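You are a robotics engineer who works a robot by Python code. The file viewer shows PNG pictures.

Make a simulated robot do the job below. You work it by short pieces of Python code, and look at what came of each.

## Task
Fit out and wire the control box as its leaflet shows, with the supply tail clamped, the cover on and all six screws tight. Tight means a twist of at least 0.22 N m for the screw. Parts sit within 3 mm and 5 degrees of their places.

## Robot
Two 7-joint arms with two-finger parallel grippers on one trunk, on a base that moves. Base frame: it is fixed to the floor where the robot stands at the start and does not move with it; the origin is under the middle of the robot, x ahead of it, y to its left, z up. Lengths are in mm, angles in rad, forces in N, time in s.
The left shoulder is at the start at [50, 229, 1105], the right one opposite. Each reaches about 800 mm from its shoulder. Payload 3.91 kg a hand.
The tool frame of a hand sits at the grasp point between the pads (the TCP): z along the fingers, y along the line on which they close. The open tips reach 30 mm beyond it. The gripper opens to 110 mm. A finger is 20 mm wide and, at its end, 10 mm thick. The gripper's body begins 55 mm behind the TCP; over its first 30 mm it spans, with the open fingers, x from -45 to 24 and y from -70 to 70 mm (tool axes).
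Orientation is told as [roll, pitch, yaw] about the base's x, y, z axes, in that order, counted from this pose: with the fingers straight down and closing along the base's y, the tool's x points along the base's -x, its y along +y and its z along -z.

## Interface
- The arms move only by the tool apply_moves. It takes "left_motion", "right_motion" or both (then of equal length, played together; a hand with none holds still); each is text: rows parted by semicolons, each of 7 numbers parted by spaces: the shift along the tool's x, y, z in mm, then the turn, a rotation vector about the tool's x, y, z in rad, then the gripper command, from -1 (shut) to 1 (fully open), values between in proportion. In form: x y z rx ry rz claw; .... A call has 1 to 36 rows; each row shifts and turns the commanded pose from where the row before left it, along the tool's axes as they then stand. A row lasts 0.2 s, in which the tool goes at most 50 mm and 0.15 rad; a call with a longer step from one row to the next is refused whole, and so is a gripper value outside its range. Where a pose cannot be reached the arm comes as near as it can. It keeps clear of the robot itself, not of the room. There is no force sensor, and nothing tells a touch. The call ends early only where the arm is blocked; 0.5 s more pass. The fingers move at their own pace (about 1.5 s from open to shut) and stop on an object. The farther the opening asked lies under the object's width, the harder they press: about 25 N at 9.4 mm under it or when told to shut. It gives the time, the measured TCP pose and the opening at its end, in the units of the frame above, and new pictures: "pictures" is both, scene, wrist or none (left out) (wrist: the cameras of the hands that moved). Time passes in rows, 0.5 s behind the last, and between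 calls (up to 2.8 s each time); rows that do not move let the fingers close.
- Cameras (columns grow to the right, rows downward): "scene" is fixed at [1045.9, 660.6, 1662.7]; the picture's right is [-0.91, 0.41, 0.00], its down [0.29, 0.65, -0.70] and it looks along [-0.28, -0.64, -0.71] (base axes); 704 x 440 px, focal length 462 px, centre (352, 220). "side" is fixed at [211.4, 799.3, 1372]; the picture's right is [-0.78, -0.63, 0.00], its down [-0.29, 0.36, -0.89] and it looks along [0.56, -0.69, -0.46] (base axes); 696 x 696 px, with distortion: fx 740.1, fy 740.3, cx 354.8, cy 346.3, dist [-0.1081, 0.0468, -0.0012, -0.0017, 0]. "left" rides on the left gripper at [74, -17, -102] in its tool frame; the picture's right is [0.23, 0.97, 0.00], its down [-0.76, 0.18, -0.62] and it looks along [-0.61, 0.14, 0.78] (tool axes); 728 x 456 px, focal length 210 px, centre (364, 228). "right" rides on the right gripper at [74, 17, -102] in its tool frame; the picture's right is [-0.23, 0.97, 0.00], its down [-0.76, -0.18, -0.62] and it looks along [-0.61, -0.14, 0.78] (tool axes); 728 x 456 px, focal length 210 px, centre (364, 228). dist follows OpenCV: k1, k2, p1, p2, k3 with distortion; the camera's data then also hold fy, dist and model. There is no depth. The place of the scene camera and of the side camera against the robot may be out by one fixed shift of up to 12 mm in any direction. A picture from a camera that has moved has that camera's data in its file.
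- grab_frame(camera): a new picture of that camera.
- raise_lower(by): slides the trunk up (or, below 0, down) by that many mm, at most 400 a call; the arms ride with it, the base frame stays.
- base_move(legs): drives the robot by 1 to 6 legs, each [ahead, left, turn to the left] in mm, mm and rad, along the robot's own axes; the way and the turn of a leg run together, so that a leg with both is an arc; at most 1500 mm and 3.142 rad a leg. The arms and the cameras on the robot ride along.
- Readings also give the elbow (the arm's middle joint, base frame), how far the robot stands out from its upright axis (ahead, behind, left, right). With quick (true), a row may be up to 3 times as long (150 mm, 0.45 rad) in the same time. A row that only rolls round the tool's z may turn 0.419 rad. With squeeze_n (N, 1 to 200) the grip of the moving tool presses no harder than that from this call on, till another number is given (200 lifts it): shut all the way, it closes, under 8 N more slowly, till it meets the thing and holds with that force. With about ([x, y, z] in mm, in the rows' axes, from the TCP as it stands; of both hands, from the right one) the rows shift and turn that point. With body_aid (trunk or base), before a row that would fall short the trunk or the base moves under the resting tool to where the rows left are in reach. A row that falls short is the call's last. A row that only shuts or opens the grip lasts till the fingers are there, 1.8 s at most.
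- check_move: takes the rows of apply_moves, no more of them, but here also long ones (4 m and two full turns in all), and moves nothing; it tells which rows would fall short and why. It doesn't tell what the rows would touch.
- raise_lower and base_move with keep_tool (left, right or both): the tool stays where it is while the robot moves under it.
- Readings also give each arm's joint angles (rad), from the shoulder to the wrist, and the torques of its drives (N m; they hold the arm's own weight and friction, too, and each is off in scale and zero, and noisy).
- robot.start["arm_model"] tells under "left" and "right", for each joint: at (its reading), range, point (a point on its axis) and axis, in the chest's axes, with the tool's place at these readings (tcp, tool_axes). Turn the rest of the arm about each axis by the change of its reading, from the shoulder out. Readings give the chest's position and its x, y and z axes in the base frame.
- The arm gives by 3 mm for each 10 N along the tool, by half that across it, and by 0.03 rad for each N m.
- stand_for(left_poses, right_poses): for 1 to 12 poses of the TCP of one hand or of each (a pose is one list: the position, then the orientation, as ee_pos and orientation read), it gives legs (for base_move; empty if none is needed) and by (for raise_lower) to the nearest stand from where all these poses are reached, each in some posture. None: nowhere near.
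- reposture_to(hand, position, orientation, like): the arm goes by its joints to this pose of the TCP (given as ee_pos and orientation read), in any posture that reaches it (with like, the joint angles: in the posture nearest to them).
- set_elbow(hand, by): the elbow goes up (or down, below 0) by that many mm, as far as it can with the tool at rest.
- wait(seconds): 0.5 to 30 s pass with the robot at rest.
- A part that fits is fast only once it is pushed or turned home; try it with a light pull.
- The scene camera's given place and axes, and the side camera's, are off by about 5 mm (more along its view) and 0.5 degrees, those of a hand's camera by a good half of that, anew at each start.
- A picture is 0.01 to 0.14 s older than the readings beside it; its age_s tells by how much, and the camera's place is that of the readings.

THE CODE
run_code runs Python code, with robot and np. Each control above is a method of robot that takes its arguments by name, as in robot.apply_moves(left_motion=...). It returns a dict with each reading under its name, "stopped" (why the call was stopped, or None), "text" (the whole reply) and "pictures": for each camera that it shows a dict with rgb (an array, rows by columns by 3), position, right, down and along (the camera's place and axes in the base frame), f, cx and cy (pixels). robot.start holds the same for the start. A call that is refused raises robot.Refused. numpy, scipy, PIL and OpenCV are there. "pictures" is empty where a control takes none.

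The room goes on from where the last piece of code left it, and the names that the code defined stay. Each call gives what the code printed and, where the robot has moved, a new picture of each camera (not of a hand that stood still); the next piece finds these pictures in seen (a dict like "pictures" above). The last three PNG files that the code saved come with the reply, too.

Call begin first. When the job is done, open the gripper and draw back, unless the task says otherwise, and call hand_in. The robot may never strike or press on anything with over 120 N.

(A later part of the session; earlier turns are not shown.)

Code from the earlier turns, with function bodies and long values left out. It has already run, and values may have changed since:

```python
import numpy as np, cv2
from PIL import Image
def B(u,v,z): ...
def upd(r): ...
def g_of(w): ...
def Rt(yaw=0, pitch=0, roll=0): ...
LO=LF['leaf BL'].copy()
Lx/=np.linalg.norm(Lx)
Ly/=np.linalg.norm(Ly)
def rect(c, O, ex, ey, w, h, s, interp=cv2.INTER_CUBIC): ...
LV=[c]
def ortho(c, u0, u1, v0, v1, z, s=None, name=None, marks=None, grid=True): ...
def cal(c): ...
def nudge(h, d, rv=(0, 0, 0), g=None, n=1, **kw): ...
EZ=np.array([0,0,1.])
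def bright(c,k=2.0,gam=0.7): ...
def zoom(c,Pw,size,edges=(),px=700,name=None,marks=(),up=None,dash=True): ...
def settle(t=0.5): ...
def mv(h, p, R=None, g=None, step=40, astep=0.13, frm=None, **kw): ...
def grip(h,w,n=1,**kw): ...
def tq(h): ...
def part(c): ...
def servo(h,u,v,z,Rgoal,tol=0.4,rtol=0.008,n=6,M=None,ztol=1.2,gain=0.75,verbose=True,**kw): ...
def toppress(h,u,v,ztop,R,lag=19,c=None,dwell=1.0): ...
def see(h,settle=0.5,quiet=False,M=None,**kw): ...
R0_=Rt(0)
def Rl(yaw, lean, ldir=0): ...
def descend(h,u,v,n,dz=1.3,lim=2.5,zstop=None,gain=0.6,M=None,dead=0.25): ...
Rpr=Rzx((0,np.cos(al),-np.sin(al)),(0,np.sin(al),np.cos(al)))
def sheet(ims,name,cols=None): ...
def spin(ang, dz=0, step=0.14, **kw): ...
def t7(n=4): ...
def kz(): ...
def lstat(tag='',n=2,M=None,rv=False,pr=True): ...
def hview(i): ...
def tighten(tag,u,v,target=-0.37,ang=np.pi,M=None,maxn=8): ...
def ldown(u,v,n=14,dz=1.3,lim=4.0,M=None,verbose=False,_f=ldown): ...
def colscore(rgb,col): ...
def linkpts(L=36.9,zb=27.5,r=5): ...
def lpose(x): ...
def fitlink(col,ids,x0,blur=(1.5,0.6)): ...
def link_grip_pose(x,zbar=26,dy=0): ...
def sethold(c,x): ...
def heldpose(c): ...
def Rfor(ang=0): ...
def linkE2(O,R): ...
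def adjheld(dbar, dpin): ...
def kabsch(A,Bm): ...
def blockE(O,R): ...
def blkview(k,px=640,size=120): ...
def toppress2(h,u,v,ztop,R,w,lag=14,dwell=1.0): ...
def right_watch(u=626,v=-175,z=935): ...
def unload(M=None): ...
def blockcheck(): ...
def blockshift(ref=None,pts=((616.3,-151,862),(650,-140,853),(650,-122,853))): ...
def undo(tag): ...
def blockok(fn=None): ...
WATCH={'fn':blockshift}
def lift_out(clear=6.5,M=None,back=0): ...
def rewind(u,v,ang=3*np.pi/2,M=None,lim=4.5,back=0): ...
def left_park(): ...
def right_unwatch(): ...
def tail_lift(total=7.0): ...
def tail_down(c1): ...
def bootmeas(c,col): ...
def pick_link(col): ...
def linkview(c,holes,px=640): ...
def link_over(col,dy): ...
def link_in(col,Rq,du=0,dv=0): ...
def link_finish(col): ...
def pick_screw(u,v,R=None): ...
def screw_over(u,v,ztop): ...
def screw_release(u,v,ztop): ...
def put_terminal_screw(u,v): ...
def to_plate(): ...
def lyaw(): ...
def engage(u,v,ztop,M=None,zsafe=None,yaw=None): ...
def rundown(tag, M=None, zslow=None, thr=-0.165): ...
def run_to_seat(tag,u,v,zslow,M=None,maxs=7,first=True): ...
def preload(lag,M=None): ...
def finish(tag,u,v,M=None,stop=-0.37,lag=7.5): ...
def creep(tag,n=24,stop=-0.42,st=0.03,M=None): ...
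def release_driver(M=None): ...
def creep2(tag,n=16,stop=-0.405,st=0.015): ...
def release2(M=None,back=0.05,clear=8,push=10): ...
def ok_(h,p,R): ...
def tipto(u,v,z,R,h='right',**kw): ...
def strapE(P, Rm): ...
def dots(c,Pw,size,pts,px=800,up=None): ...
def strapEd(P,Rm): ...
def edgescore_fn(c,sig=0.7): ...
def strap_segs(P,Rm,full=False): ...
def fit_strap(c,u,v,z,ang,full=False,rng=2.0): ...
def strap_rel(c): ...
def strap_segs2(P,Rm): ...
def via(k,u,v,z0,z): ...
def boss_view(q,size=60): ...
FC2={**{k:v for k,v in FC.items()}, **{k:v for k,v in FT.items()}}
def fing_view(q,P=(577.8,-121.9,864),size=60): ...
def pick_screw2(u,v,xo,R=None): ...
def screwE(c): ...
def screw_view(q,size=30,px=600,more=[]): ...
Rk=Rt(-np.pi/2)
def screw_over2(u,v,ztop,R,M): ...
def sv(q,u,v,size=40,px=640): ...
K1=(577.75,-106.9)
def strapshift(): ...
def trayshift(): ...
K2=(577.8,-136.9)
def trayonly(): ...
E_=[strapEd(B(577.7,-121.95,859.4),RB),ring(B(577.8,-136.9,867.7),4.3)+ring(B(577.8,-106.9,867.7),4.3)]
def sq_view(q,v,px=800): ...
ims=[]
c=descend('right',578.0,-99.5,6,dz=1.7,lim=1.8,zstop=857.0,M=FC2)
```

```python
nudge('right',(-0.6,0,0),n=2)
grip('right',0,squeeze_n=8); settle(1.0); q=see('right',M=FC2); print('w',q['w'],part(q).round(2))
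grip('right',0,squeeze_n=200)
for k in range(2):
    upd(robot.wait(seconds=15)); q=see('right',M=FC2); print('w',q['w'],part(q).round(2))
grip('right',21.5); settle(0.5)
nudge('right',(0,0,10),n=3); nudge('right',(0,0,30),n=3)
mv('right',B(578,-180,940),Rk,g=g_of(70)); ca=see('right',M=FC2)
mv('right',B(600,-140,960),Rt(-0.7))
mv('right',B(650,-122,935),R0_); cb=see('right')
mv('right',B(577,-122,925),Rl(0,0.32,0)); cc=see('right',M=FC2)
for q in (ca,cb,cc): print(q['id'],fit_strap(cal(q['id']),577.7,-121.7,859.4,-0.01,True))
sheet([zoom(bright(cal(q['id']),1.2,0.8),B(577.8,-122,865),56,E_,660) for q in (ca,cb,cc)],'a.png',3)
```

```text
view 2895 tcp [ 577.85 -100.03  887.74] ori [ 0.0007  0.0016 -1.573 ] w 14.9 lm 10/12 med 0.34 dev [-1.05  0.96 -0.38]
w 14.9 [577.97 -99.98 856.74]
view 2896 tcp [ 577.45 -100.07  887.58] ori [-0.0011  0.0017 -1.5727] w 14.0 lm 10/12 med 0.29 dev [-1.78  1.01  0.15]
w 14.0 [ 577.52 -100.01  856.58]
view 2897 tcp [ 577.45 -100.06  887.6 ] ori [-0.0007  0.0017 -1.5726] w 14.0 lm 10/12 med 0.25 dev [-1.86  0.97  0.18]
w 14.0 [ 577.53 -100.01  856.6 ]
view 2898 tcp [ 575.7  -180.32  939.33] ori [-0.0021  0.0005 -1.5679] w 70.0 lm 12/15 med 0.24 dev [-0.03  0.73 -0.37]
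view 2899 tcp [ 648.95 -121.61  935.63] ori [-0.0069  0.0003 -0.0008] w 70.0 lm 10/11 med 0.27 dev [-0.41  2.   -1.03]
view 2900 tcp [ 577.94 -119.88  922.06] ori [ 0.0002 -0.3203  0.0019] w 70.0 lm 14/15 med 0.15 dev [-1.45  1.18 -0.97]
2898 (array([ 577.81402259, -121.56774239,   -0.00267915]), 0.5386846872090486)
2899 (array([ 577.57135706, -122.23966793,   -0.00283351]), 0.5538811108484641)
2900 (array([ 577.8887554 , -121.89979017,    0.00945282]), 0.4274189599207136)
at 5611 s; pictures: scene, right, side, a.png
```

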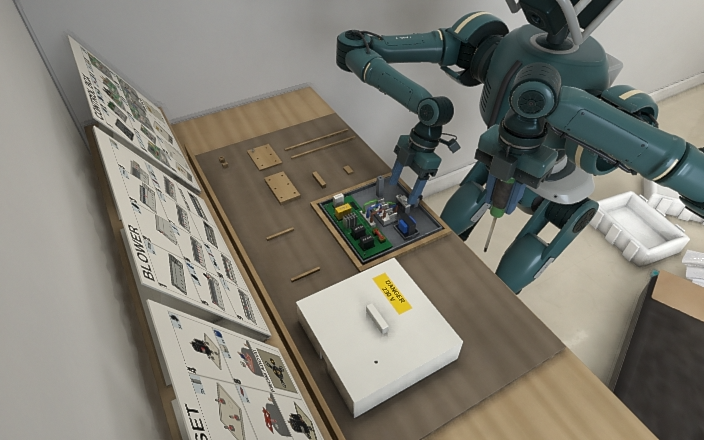

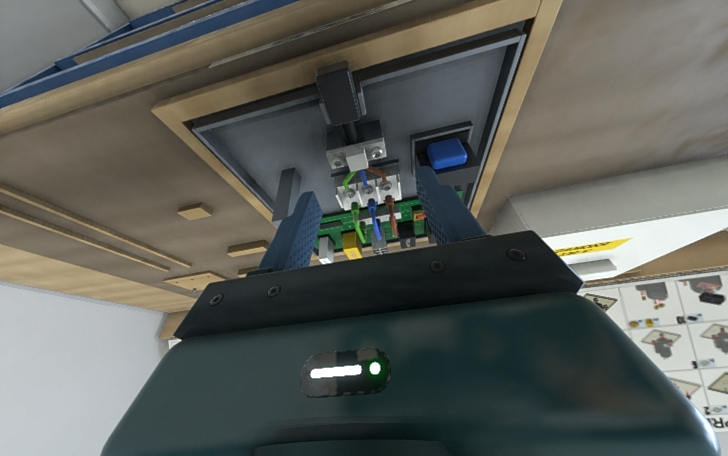

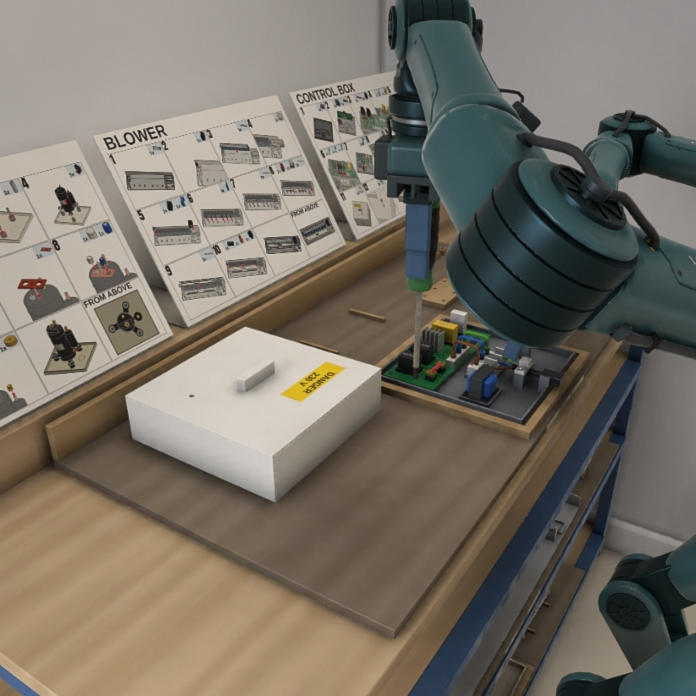

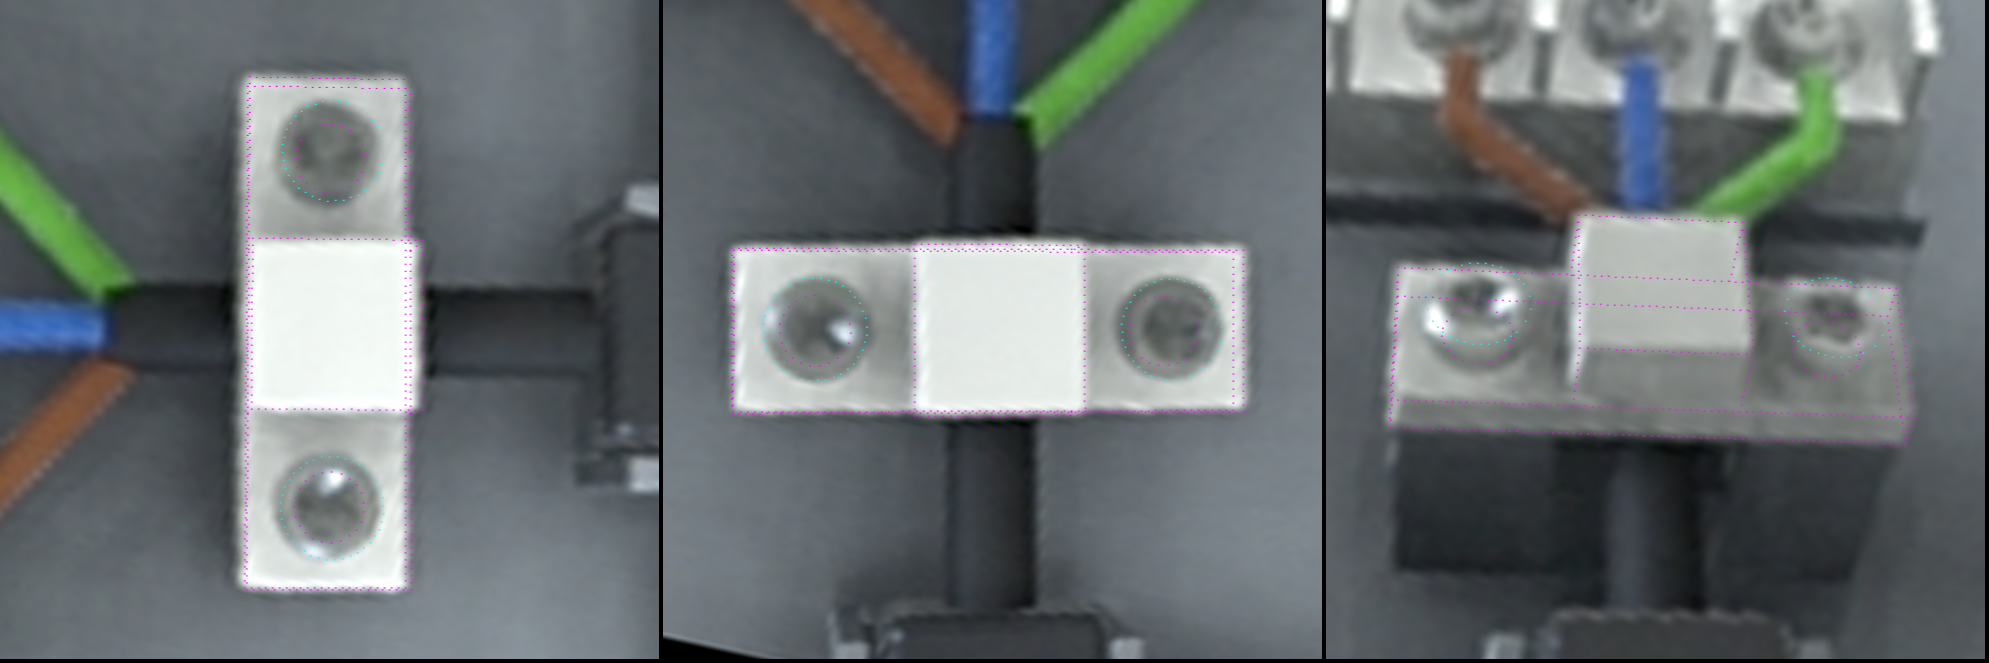

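```python
mv('right',B(590,-130,975),R0_,g=g_of(70))
mv('right',B(580,-180,990),Rk)
mv('right',B(580,-235,995),Rk)
mv('right',B(578,-240,980),Rpr)
mv('right',B(578,-221,946),Rpr,step=20)
cr=see('right',M=FC2); REFW=cr['id']; WATCH['fn']=trayonly
def recheck(tag,u,v,ztop,zseat,yt,zsafe,stop=-0.36,n=40,M=None):
    engage(u,v,ztop,zsafe=zsafe,yaw=yt+0.09,M=M)
    preload(7,M); r=lstat(tag,n=2,M=M)
    if r['t'][2]>zseat+0.65: print('not in the slots'); 
    o=[]
    for it in range(n):
        spin(0.015); x=t7(4)[0][6]; o.append(round(x,2))
        if x<stop: break
    print(o); r=lstat(tag,n=4,M=M); print('turned past the old stop by %.3f'%(yt-r['yaw']))
    return r
r=recheck('k2',K2[0],K2[1],867.7,863.4,0.21+np.pi/2,935,stop=-0.40)
```

```text
view 2901 tcp [ 576.26 -220.47  943.88] ori [ 0.0003  1.0741 -1.5719] w 70.0 lm 13/14 med 0.15 dev [-0.59  0.85  0.47]
lservo it 2 err [-0.4   0.08 -1.05] tilt [-0.0028  0.0009] lm 19/19 med 0.09 dev [-0.24  0.98  0.22]
lservo it 6 err [ 0.72  0.19 -0.06] tilt [-0.0024  0.0013] lm 20/20 med 0.11 dev [-0.25  1.19 -0.18]
down [868.5, 867.2, 866.1, 864.9, 863.6, 863.3, 862.9, 862.8, 862.9] at [ 577.99 -137.07  862.87] lag 4.3 F [ 0.5 -1.8  7.7]
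k2 yaw 1.87 q7 0.16 vis [ 578.01 -137.04  862.94] lag 7.1 t7 -0.095 w 29.1
[-0.12, -0.1, -0.24, -0.31, -0.32, -0.43]
k2 yaw 1.80 q7 0.09 vis [ 578.04 -137.14  862.97] lag 7.1 t7 -0.348 w 29.1
turned past the old stop by -0.014
at 5667 s; pictures: scene, right, left, side
```

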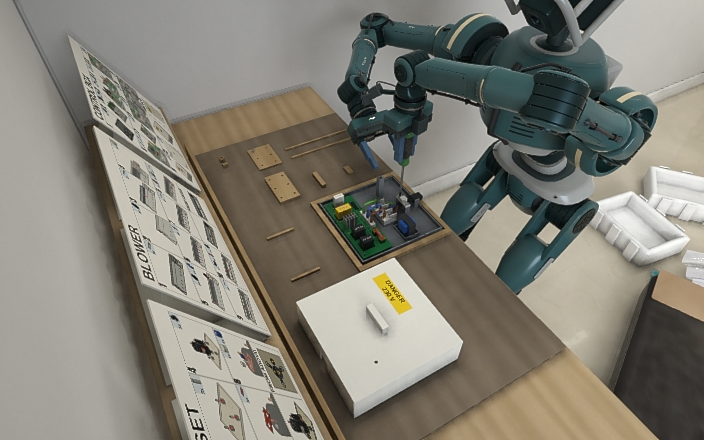

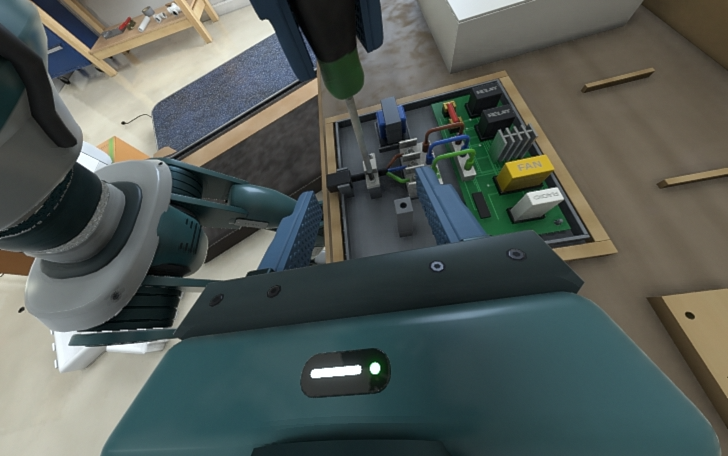

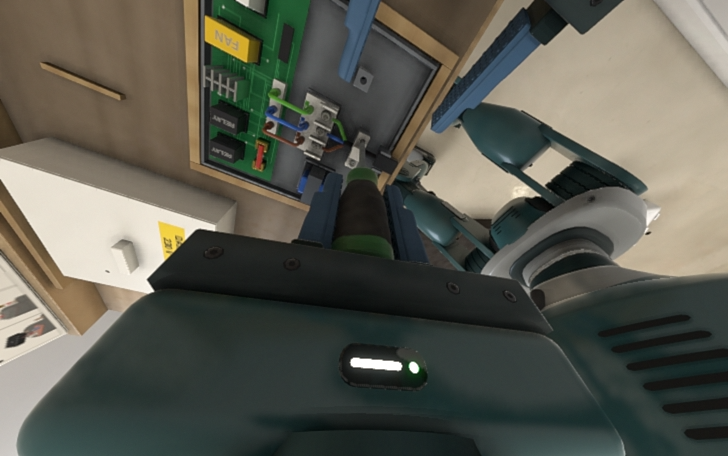

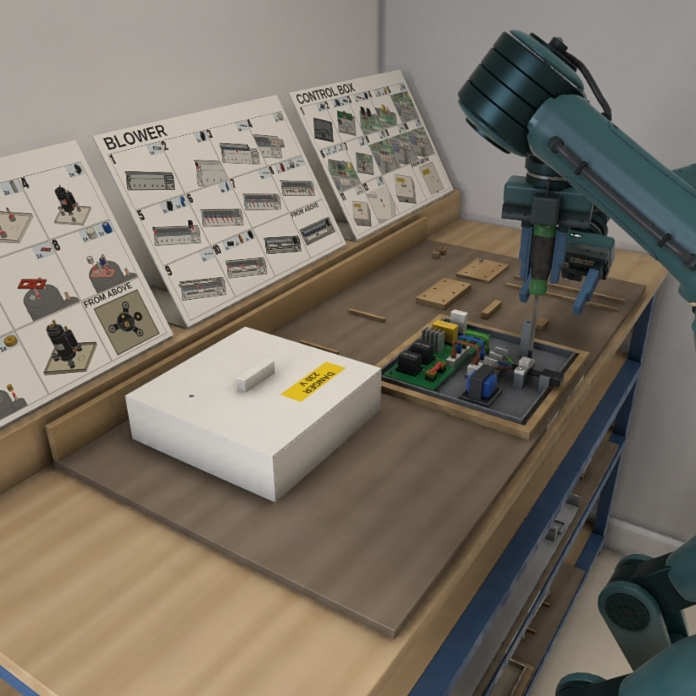

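```python
release2(push=0,back=0.04)
r=recheck('k1',K1[0],K1[1],867.7,863.4,0.47+np.pi/2,895,stop=-0.40)
release2(push=0,back=0.04)
```

```text
unload [-0.27, -0.02, -0.01]
rise [863.9, 865.7, 866.7, 868.7] watch [[0.1, -0.1, 0.1]]
lservo it 1 err [-0.05 -0.27 -0.77] tilt [-0.0006  0.0043] lm 15/15 med 0.14 dev [-0.32  1.3   0.89]
lservo it 1 err [ 0.04 -0.09 -0.43] tilt [0.0001 0.0044] lm 14/15 med 0.17 dev [0.39 1.19 0.16]
down [869.3, 868.0, 866.7, 865.4, 865.1, 864.1, 863.2, 863.0, 863.0, 863.0] at [ 577.94 -107.21  863.02] lag 5.3 F [ 1.  -0.6 10.8]
k1 yaw 2.14 q7 0.40 vis [ 577.97 -107.23  862.95] lag 7.0 t7 -0.060 w 29.1
[-0.12, -0.19, -0.29, -0.34, -0.35, -0.41]
k1 yaw 2.06 q7 0.33 vis [ 577.97 -107.4   862.98] lag 7.0 t7 -0.432 w 29.1
turned past the old stop by -0.019
unload [-0.31, -0.04, -0.02]
rise [864.8, 866.8, 868.0, 869.2] watch [[0.1, -0.1, 0.1]]
at 5739 s; pictures: scene, left, side
```

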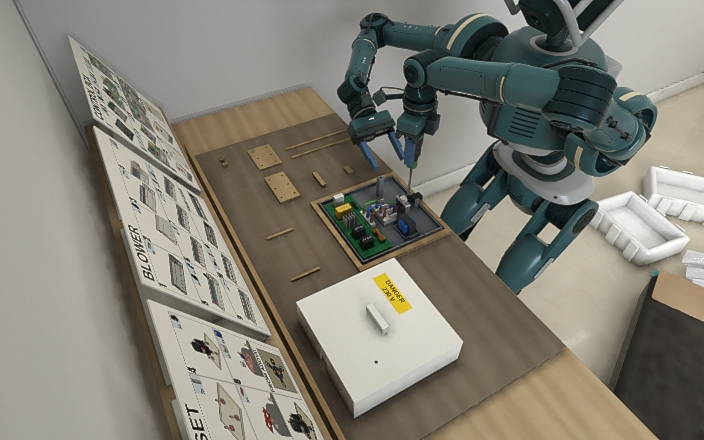

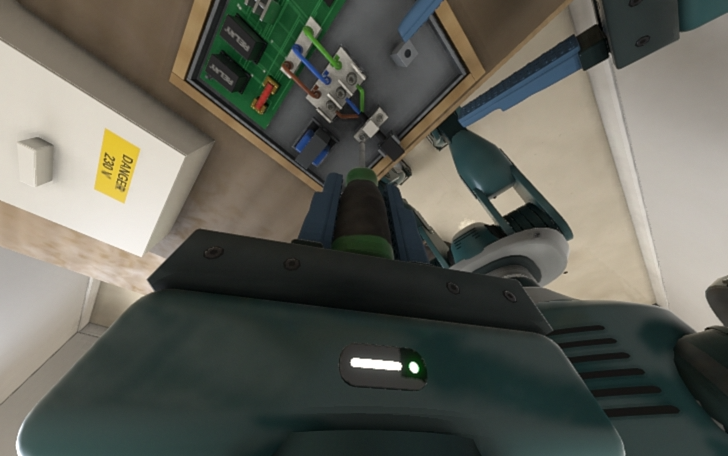

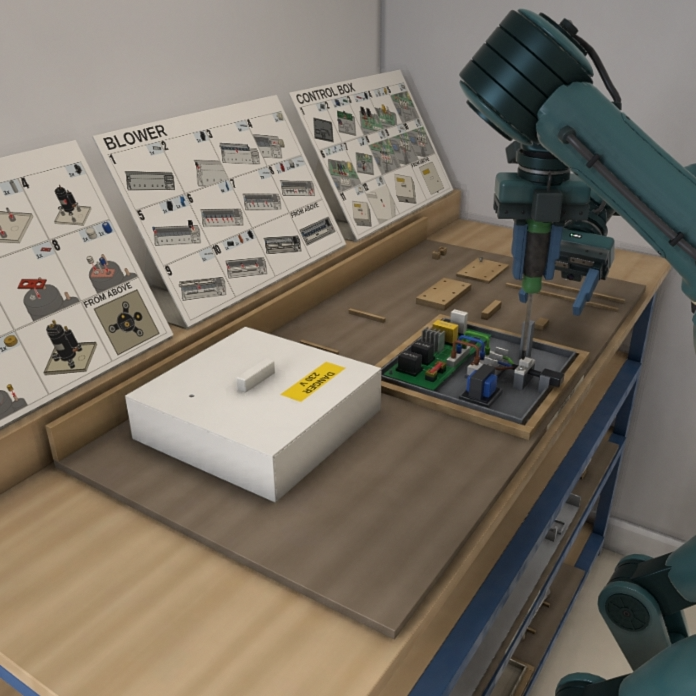

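```python
nudge('left',(0,0,65),n=3); left_park()
mv('right',B(580,-220,985),Rpr); mv('right',B(580,-200,985),Rk)
mv('right',B(640,-150,975),Rt(-0.7),g=g_of(0),squeeze_n=15)
mv('right',B(724.5,-89.5,945),R0_)
toppress('right',724.5,-89.5,868.2,R0_,lag=15); nudge('right',(0,0,25),n=2)
mv('right',B(724.8,-164,940),R0_)
toppress('right',724.8,-164,871.1,R0_,lag=15); nudge('right',(0,0,30),n=2)
mv('right',B(629,-121.8,945),R0_,g=g_of(8))
toppress2('right',629,-121.8,862.4,R0_,8,lag=14)
nudge('right',(0,0,50),n=3)
mv('right',B(700,-139,1020),Rl(0,0.15,0),g=g_of(105)); o1=see('right')
sheet([ortho(bright(cal(o1['id']),1.2,0.85),520,770,-245,0,850,s=7)],'a.png',1)
```

```text
pressed: tip-31.8 at [724.59 -89.14 866.92] F [-2.  -3.7 26.9]
  pressed: tip-31.8 at [ 725.15 -163.87  870.05] F [-1.2 -4.7 23.3]
  pressed: tip at [ 628.95 -121.39  862.  ] F [-1.9 -3.2 25.9]
view 2975 tcp [ 700.69 -138.52 1020.28] ori [ 0.0056 -0.154   0.0004] w 105.0 lm 20/21 med 0.17 dev [-0.08  1.69 -0.29]
at 5785 s; pictures: scene, right, left, side, a.png
```

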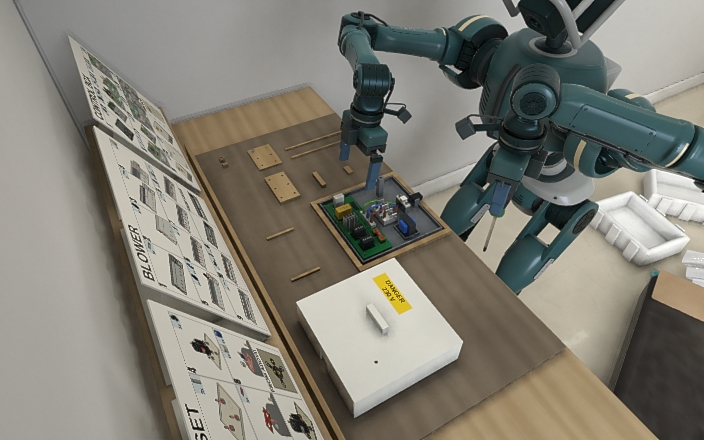

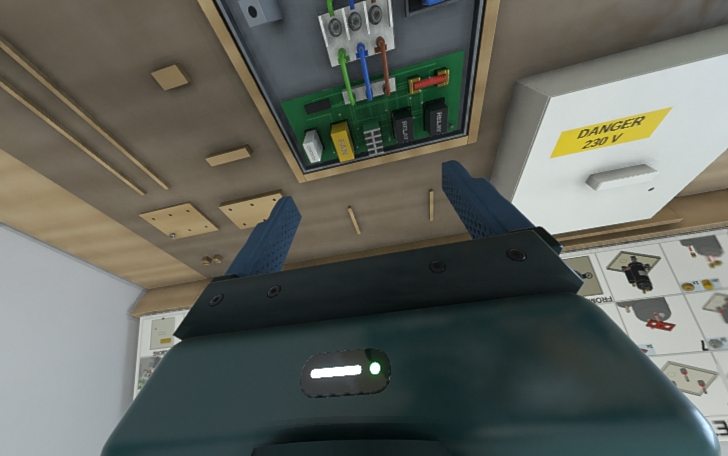

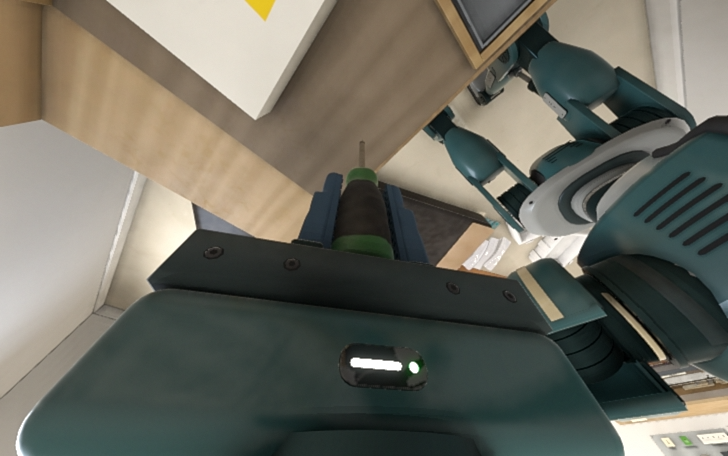

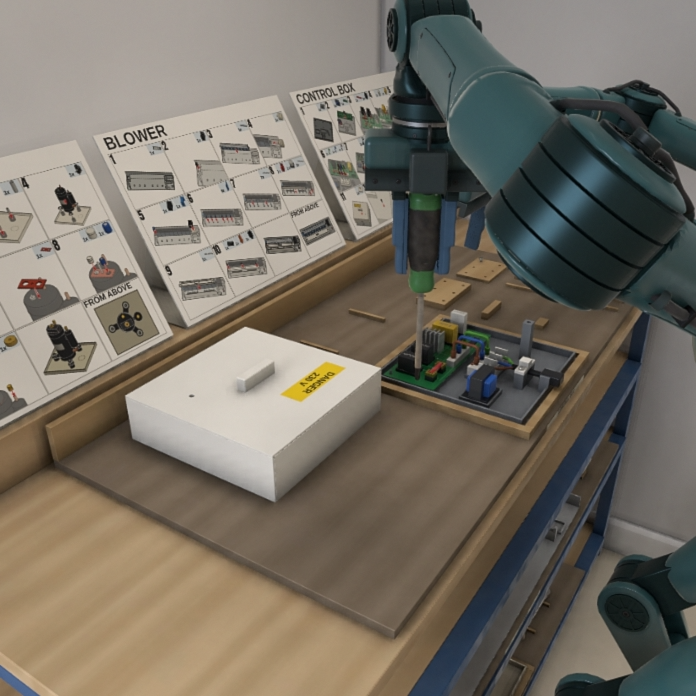

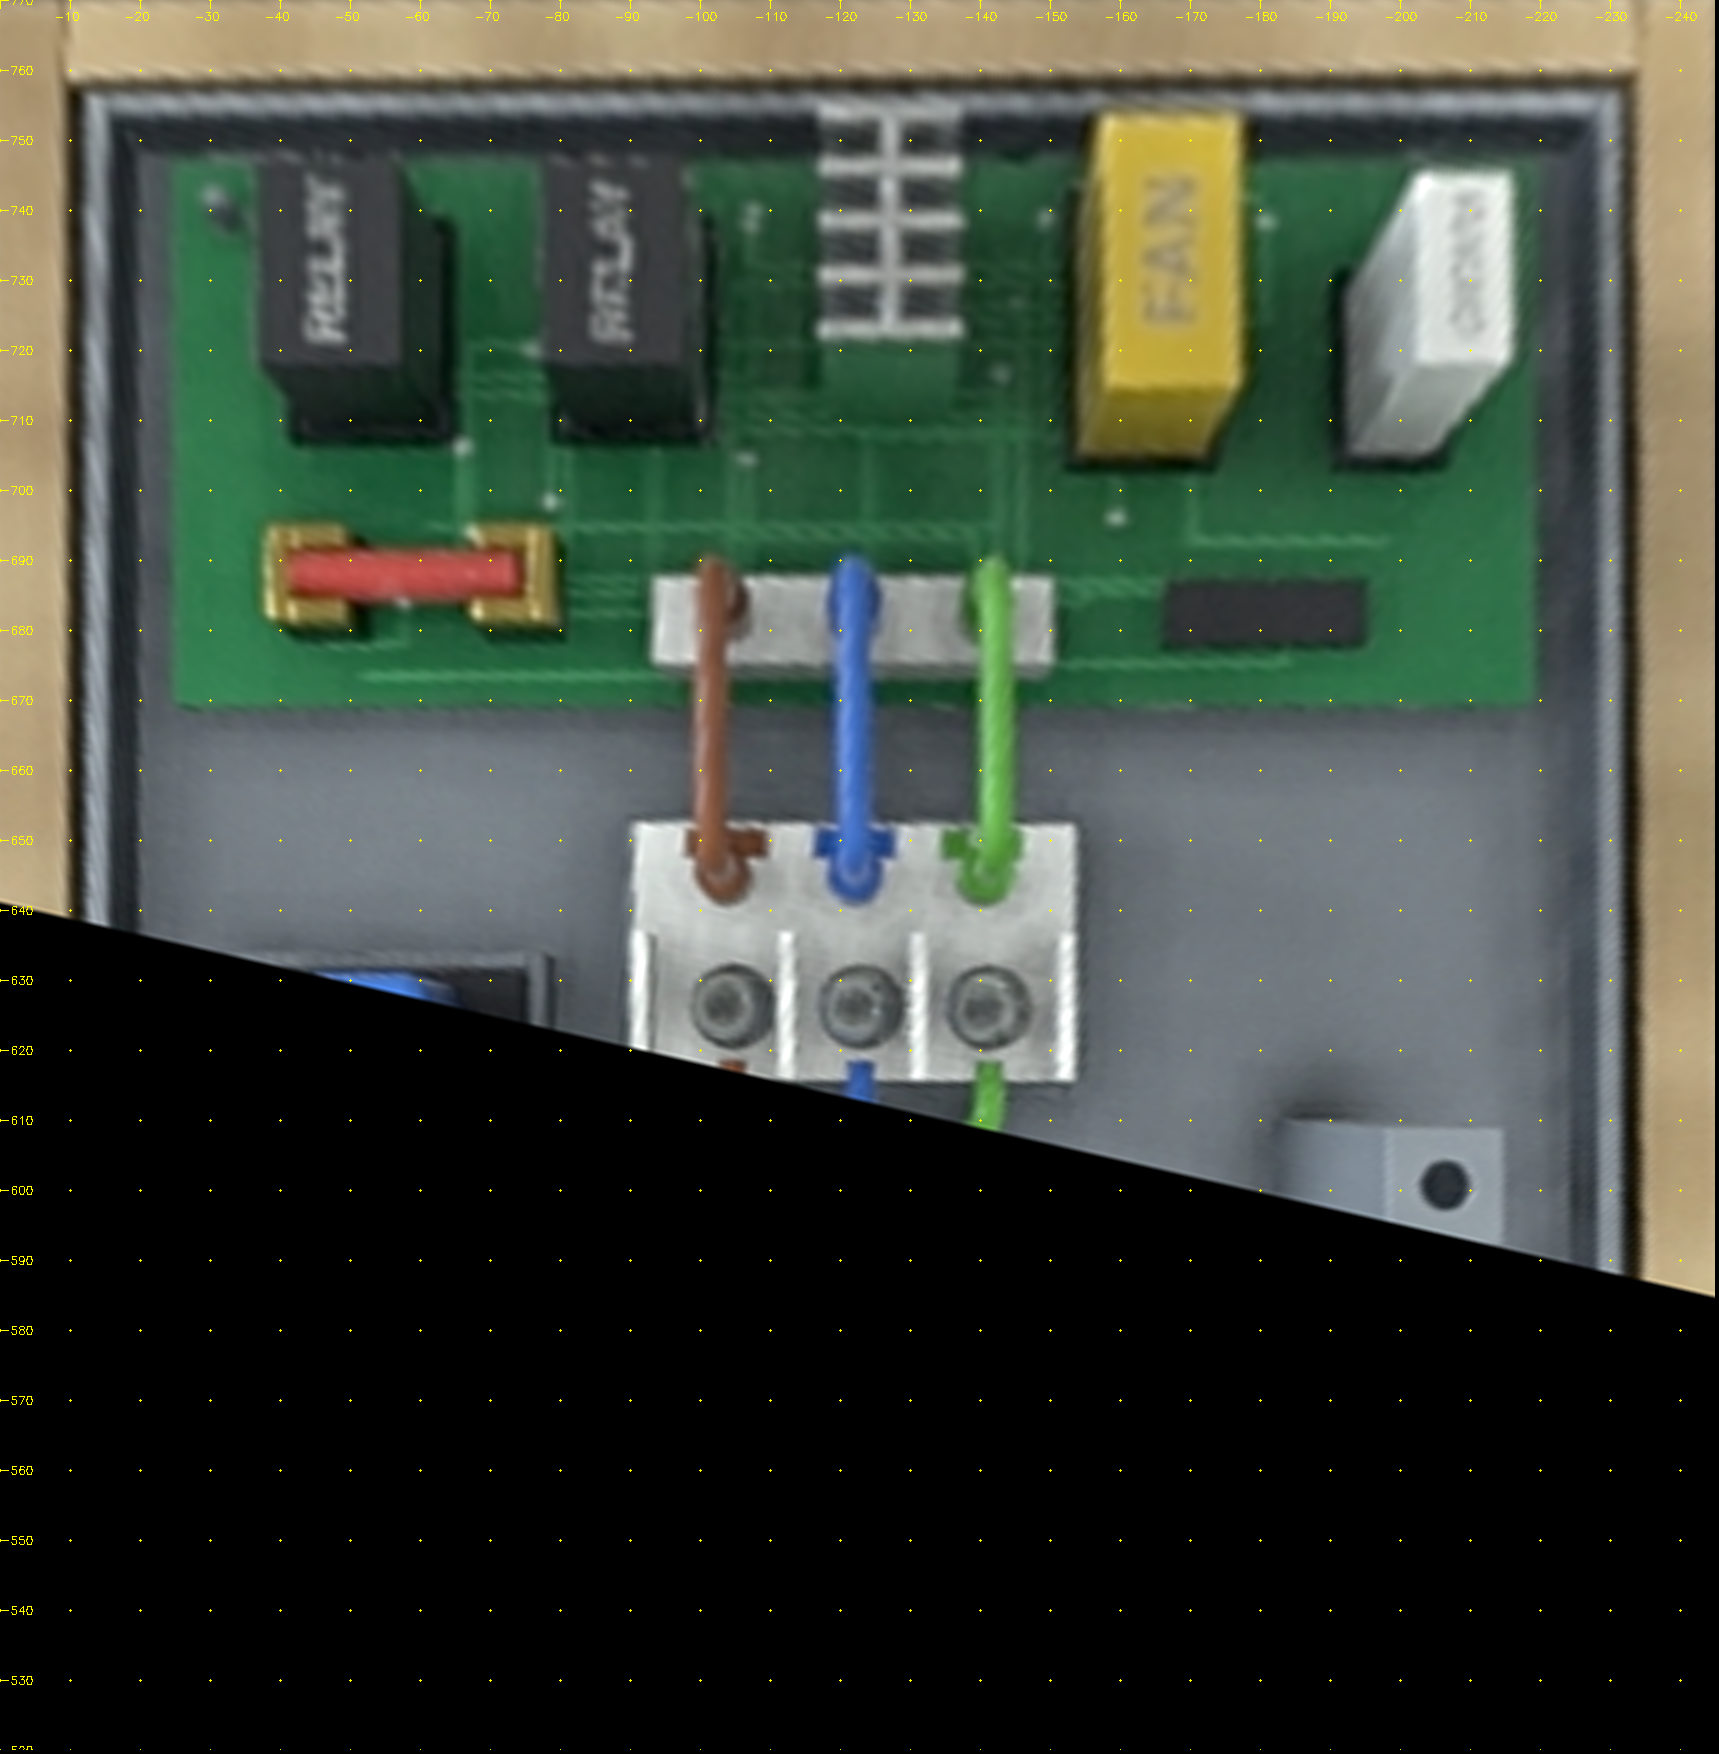

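```python
mv('right',B(760,-215,935),Rt(-0.2)); o2=see('right')
mv('right',B(722,-255,930),Rt(-np.pi/2)); o3=see('right')
sheet([ortho(bright(cal(q['id']),0.95,1.2),690,760,-225,-140,871,s=11) for q in (o2,o3)],'a.png',2)
for i,c in enumerate(LV): pass
Image.fromarray(rect(LV[2],LO+Ly*250+Lx*(170),Lx,-Ly,160,95,11)).save('b.png')
```

```text
view 2976 tcp [ 759.4  -214.2   935.33] ori [ 0.0027 -0.0031 -0.1953] w 105.0 lm 11/13 med 0.14 dev [0.1  2.57 0.13]
view 2977 tcp [ 720.94 -252.86  928.54] ori [-0.0025 -0.002  -1.5734] w 105.0 lm 9/11 med 0.21 dev [-0.07  1.36  0.04]
at 5790 s; pictures: scene, right, side, a.png, b.png
```

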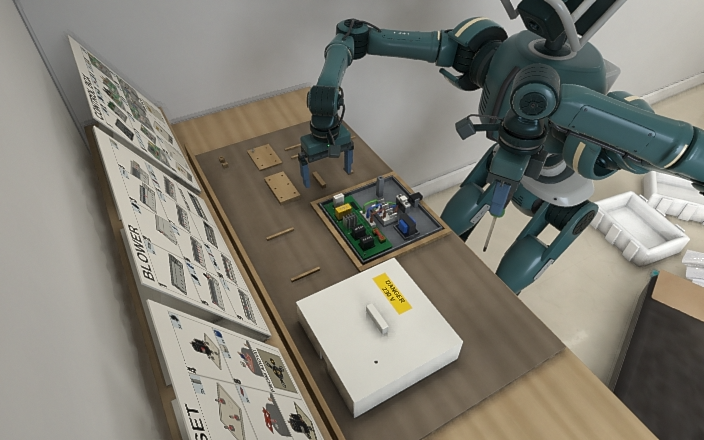

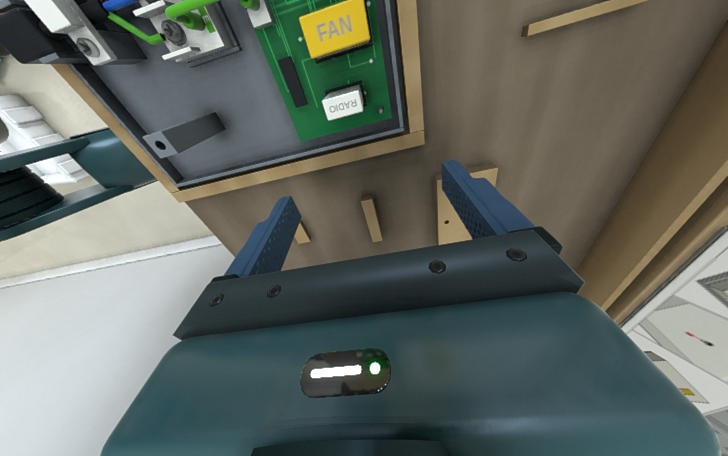

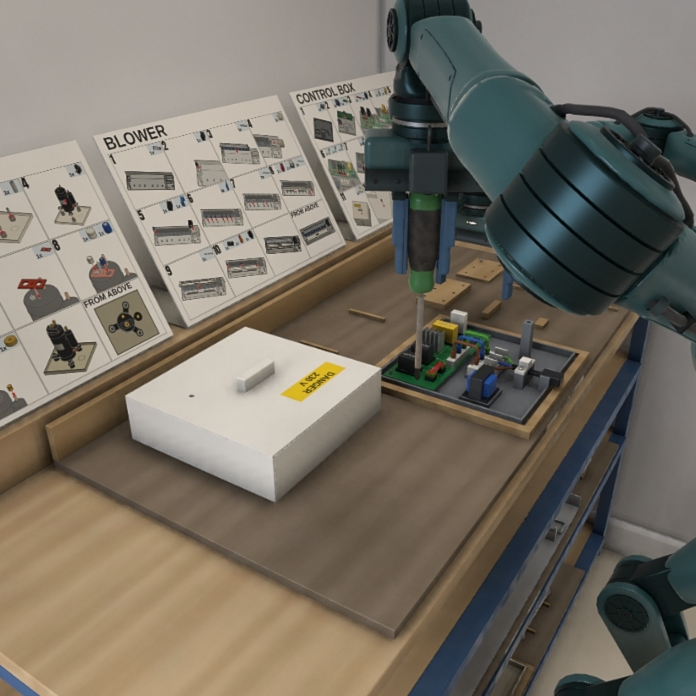

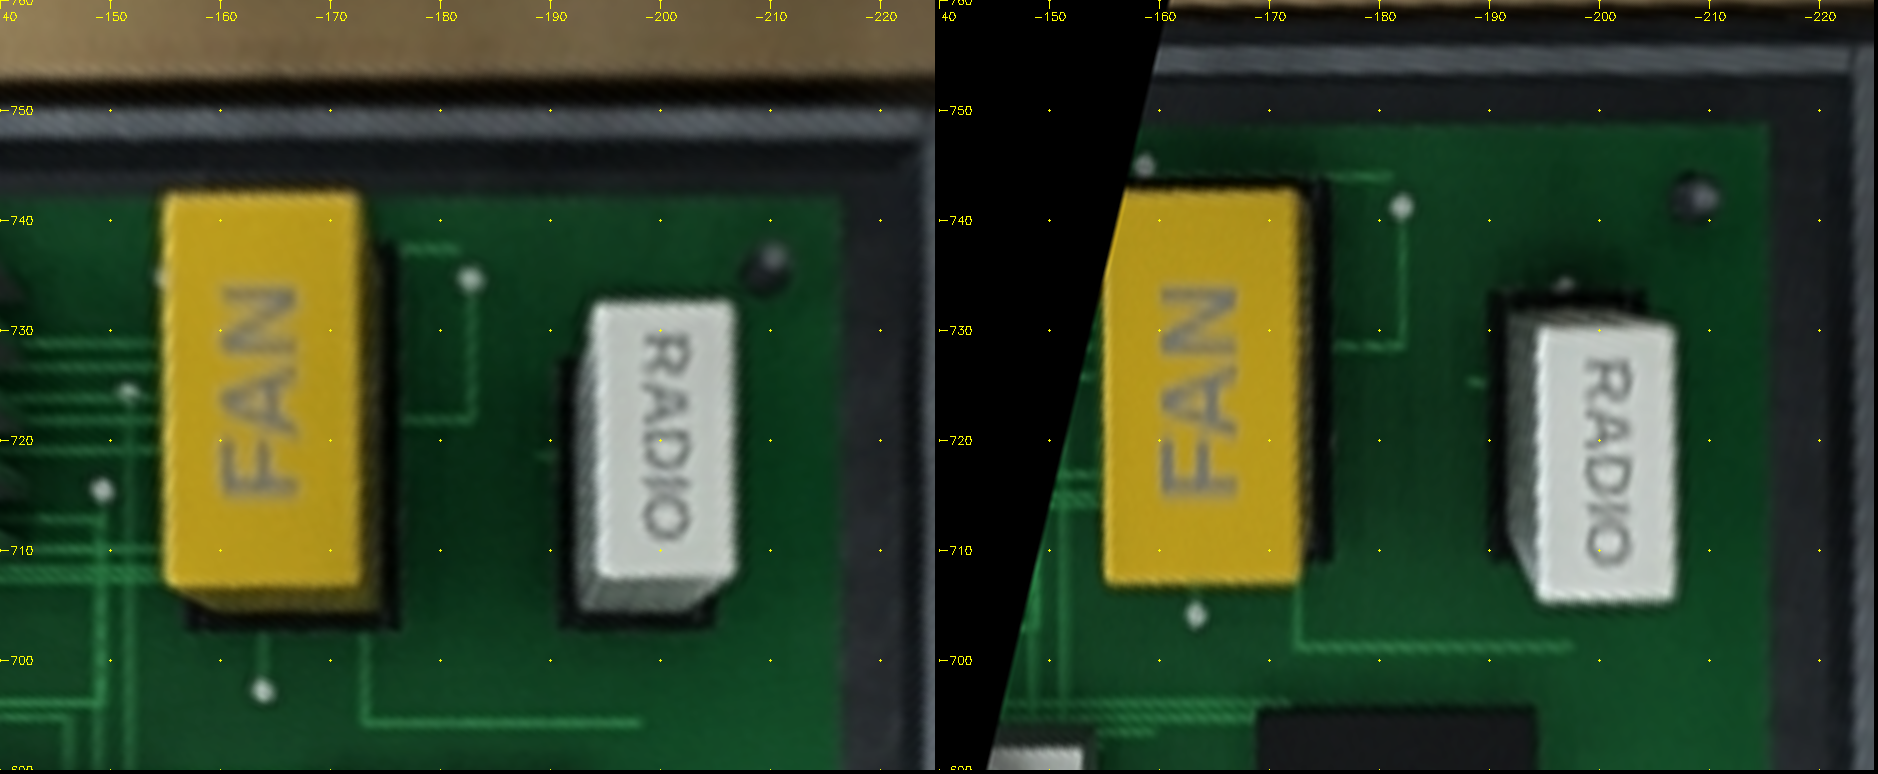

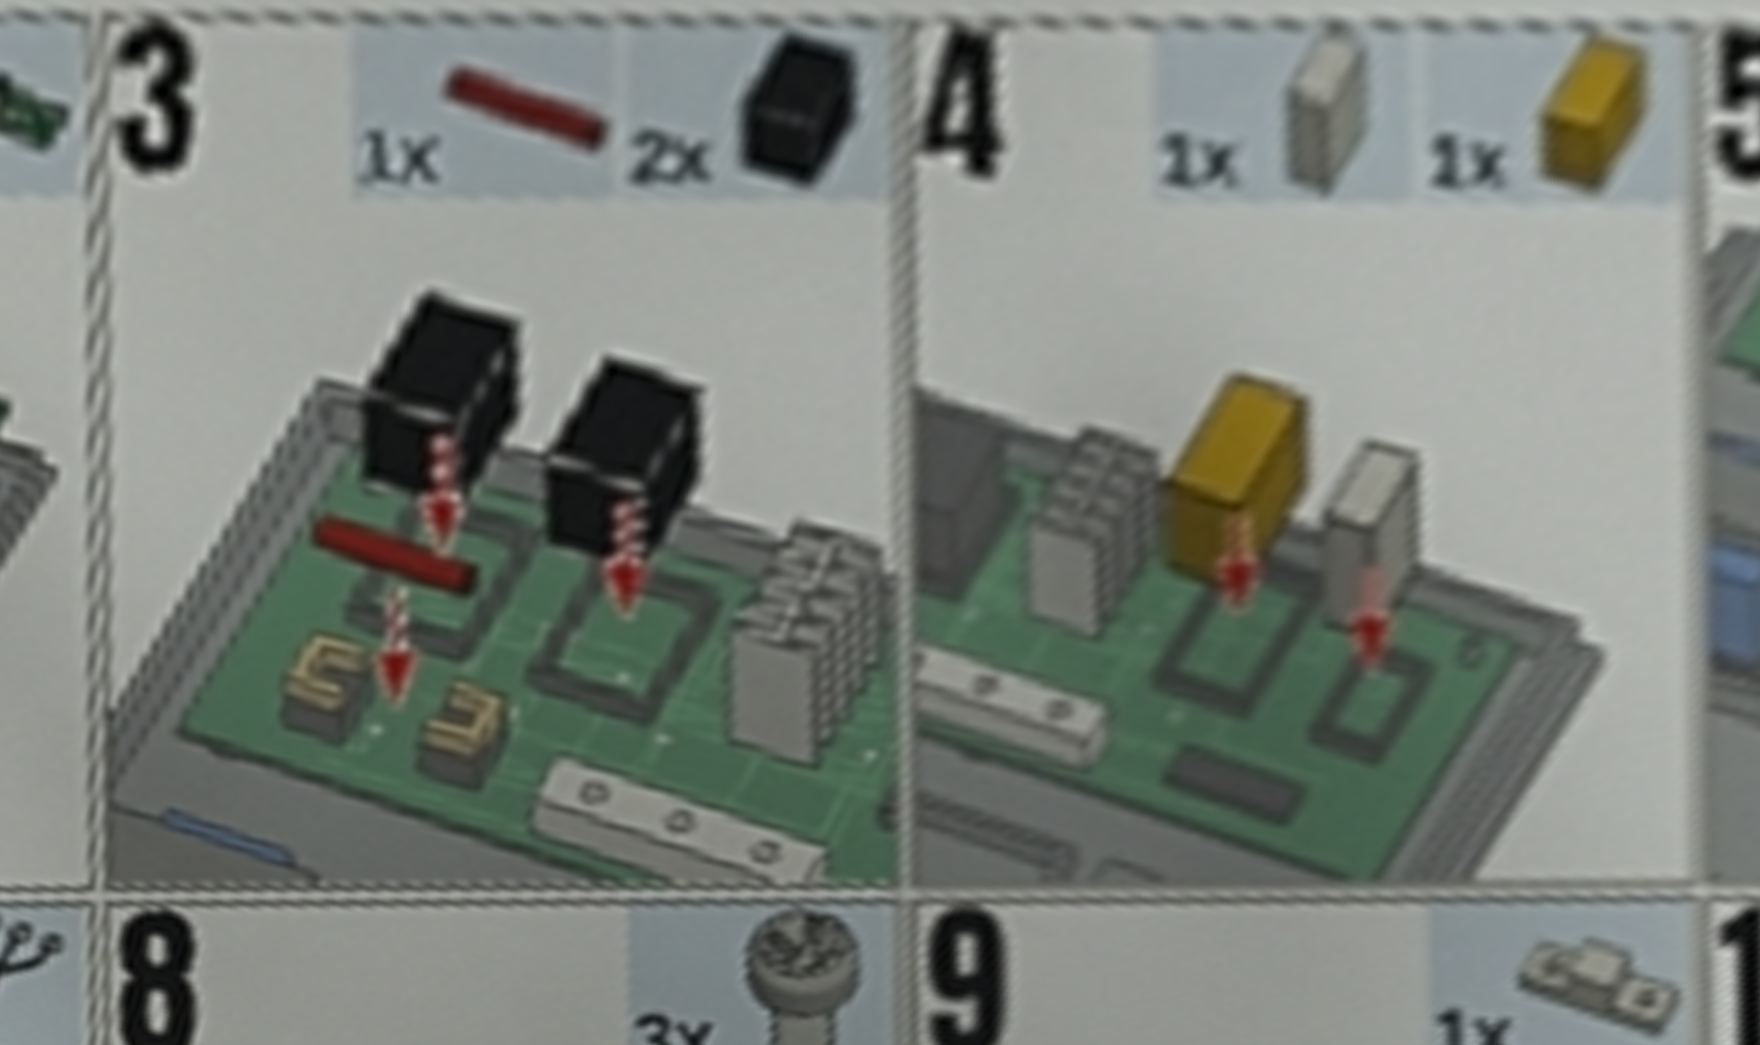

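```python
def cam_at(u,v,z,R,h='right'):
    o=np.array([74,17 if h=='right' else -17,-102.]); return B(u,v,z)-R@o
mv('right',B(700,-260,960),Rt(-0.8))
R=Rl(0,0.25,0)
mv('right',cam_at(535,-236,1040,R),R); ra=see('right',M=FC2)
mv('right',cam_at(480,-280,1020,R),R); rb=see('right',M=FC2)
mv('right',cam_at(535,-8,1050,R)+[0,0,0],R); rc=see('right',M=FC2)
sheet([ortho(bright(cal(q['id']),1.6,0.7),510,565,-260,-205,835.5,s=12) for q in (ra,rb)]+[ortho(bright(cal(rc['id']),1.6,0.7),510,565,-40,15,835.5,s=12)],'a.png',3)
sheet([zoom(bright(cal(rb['id']),1.6,0.7),B(537,-233,840),50,[],900,up=EZ)],'b.png',1)
```

```text
view 2978 tcp [ 631.17 -252.9   960.01] ori [ 0.0046 -0.254  -0.0004] w 105.0 lm 7/9 med 0.17 dev [0.54 1.63 0.34]
view 2979 tcp [ 575.41 -293.94  939.83] ori [-0.0049 -0.252   0.0014] w 105.0 lm 4/6 med 0.29 dev [0.27 0.15 0.23]
view 2980 tcp [630.15 -28.77 970.16] ori [ 0.0037 -0.2469  0.0045] w 105.0 lm 11/11 med 0.15 dev [ 1.04  0.66 -0.7 ]
at 5800 s; pictures: scene, right, side, a.png, b.png
```

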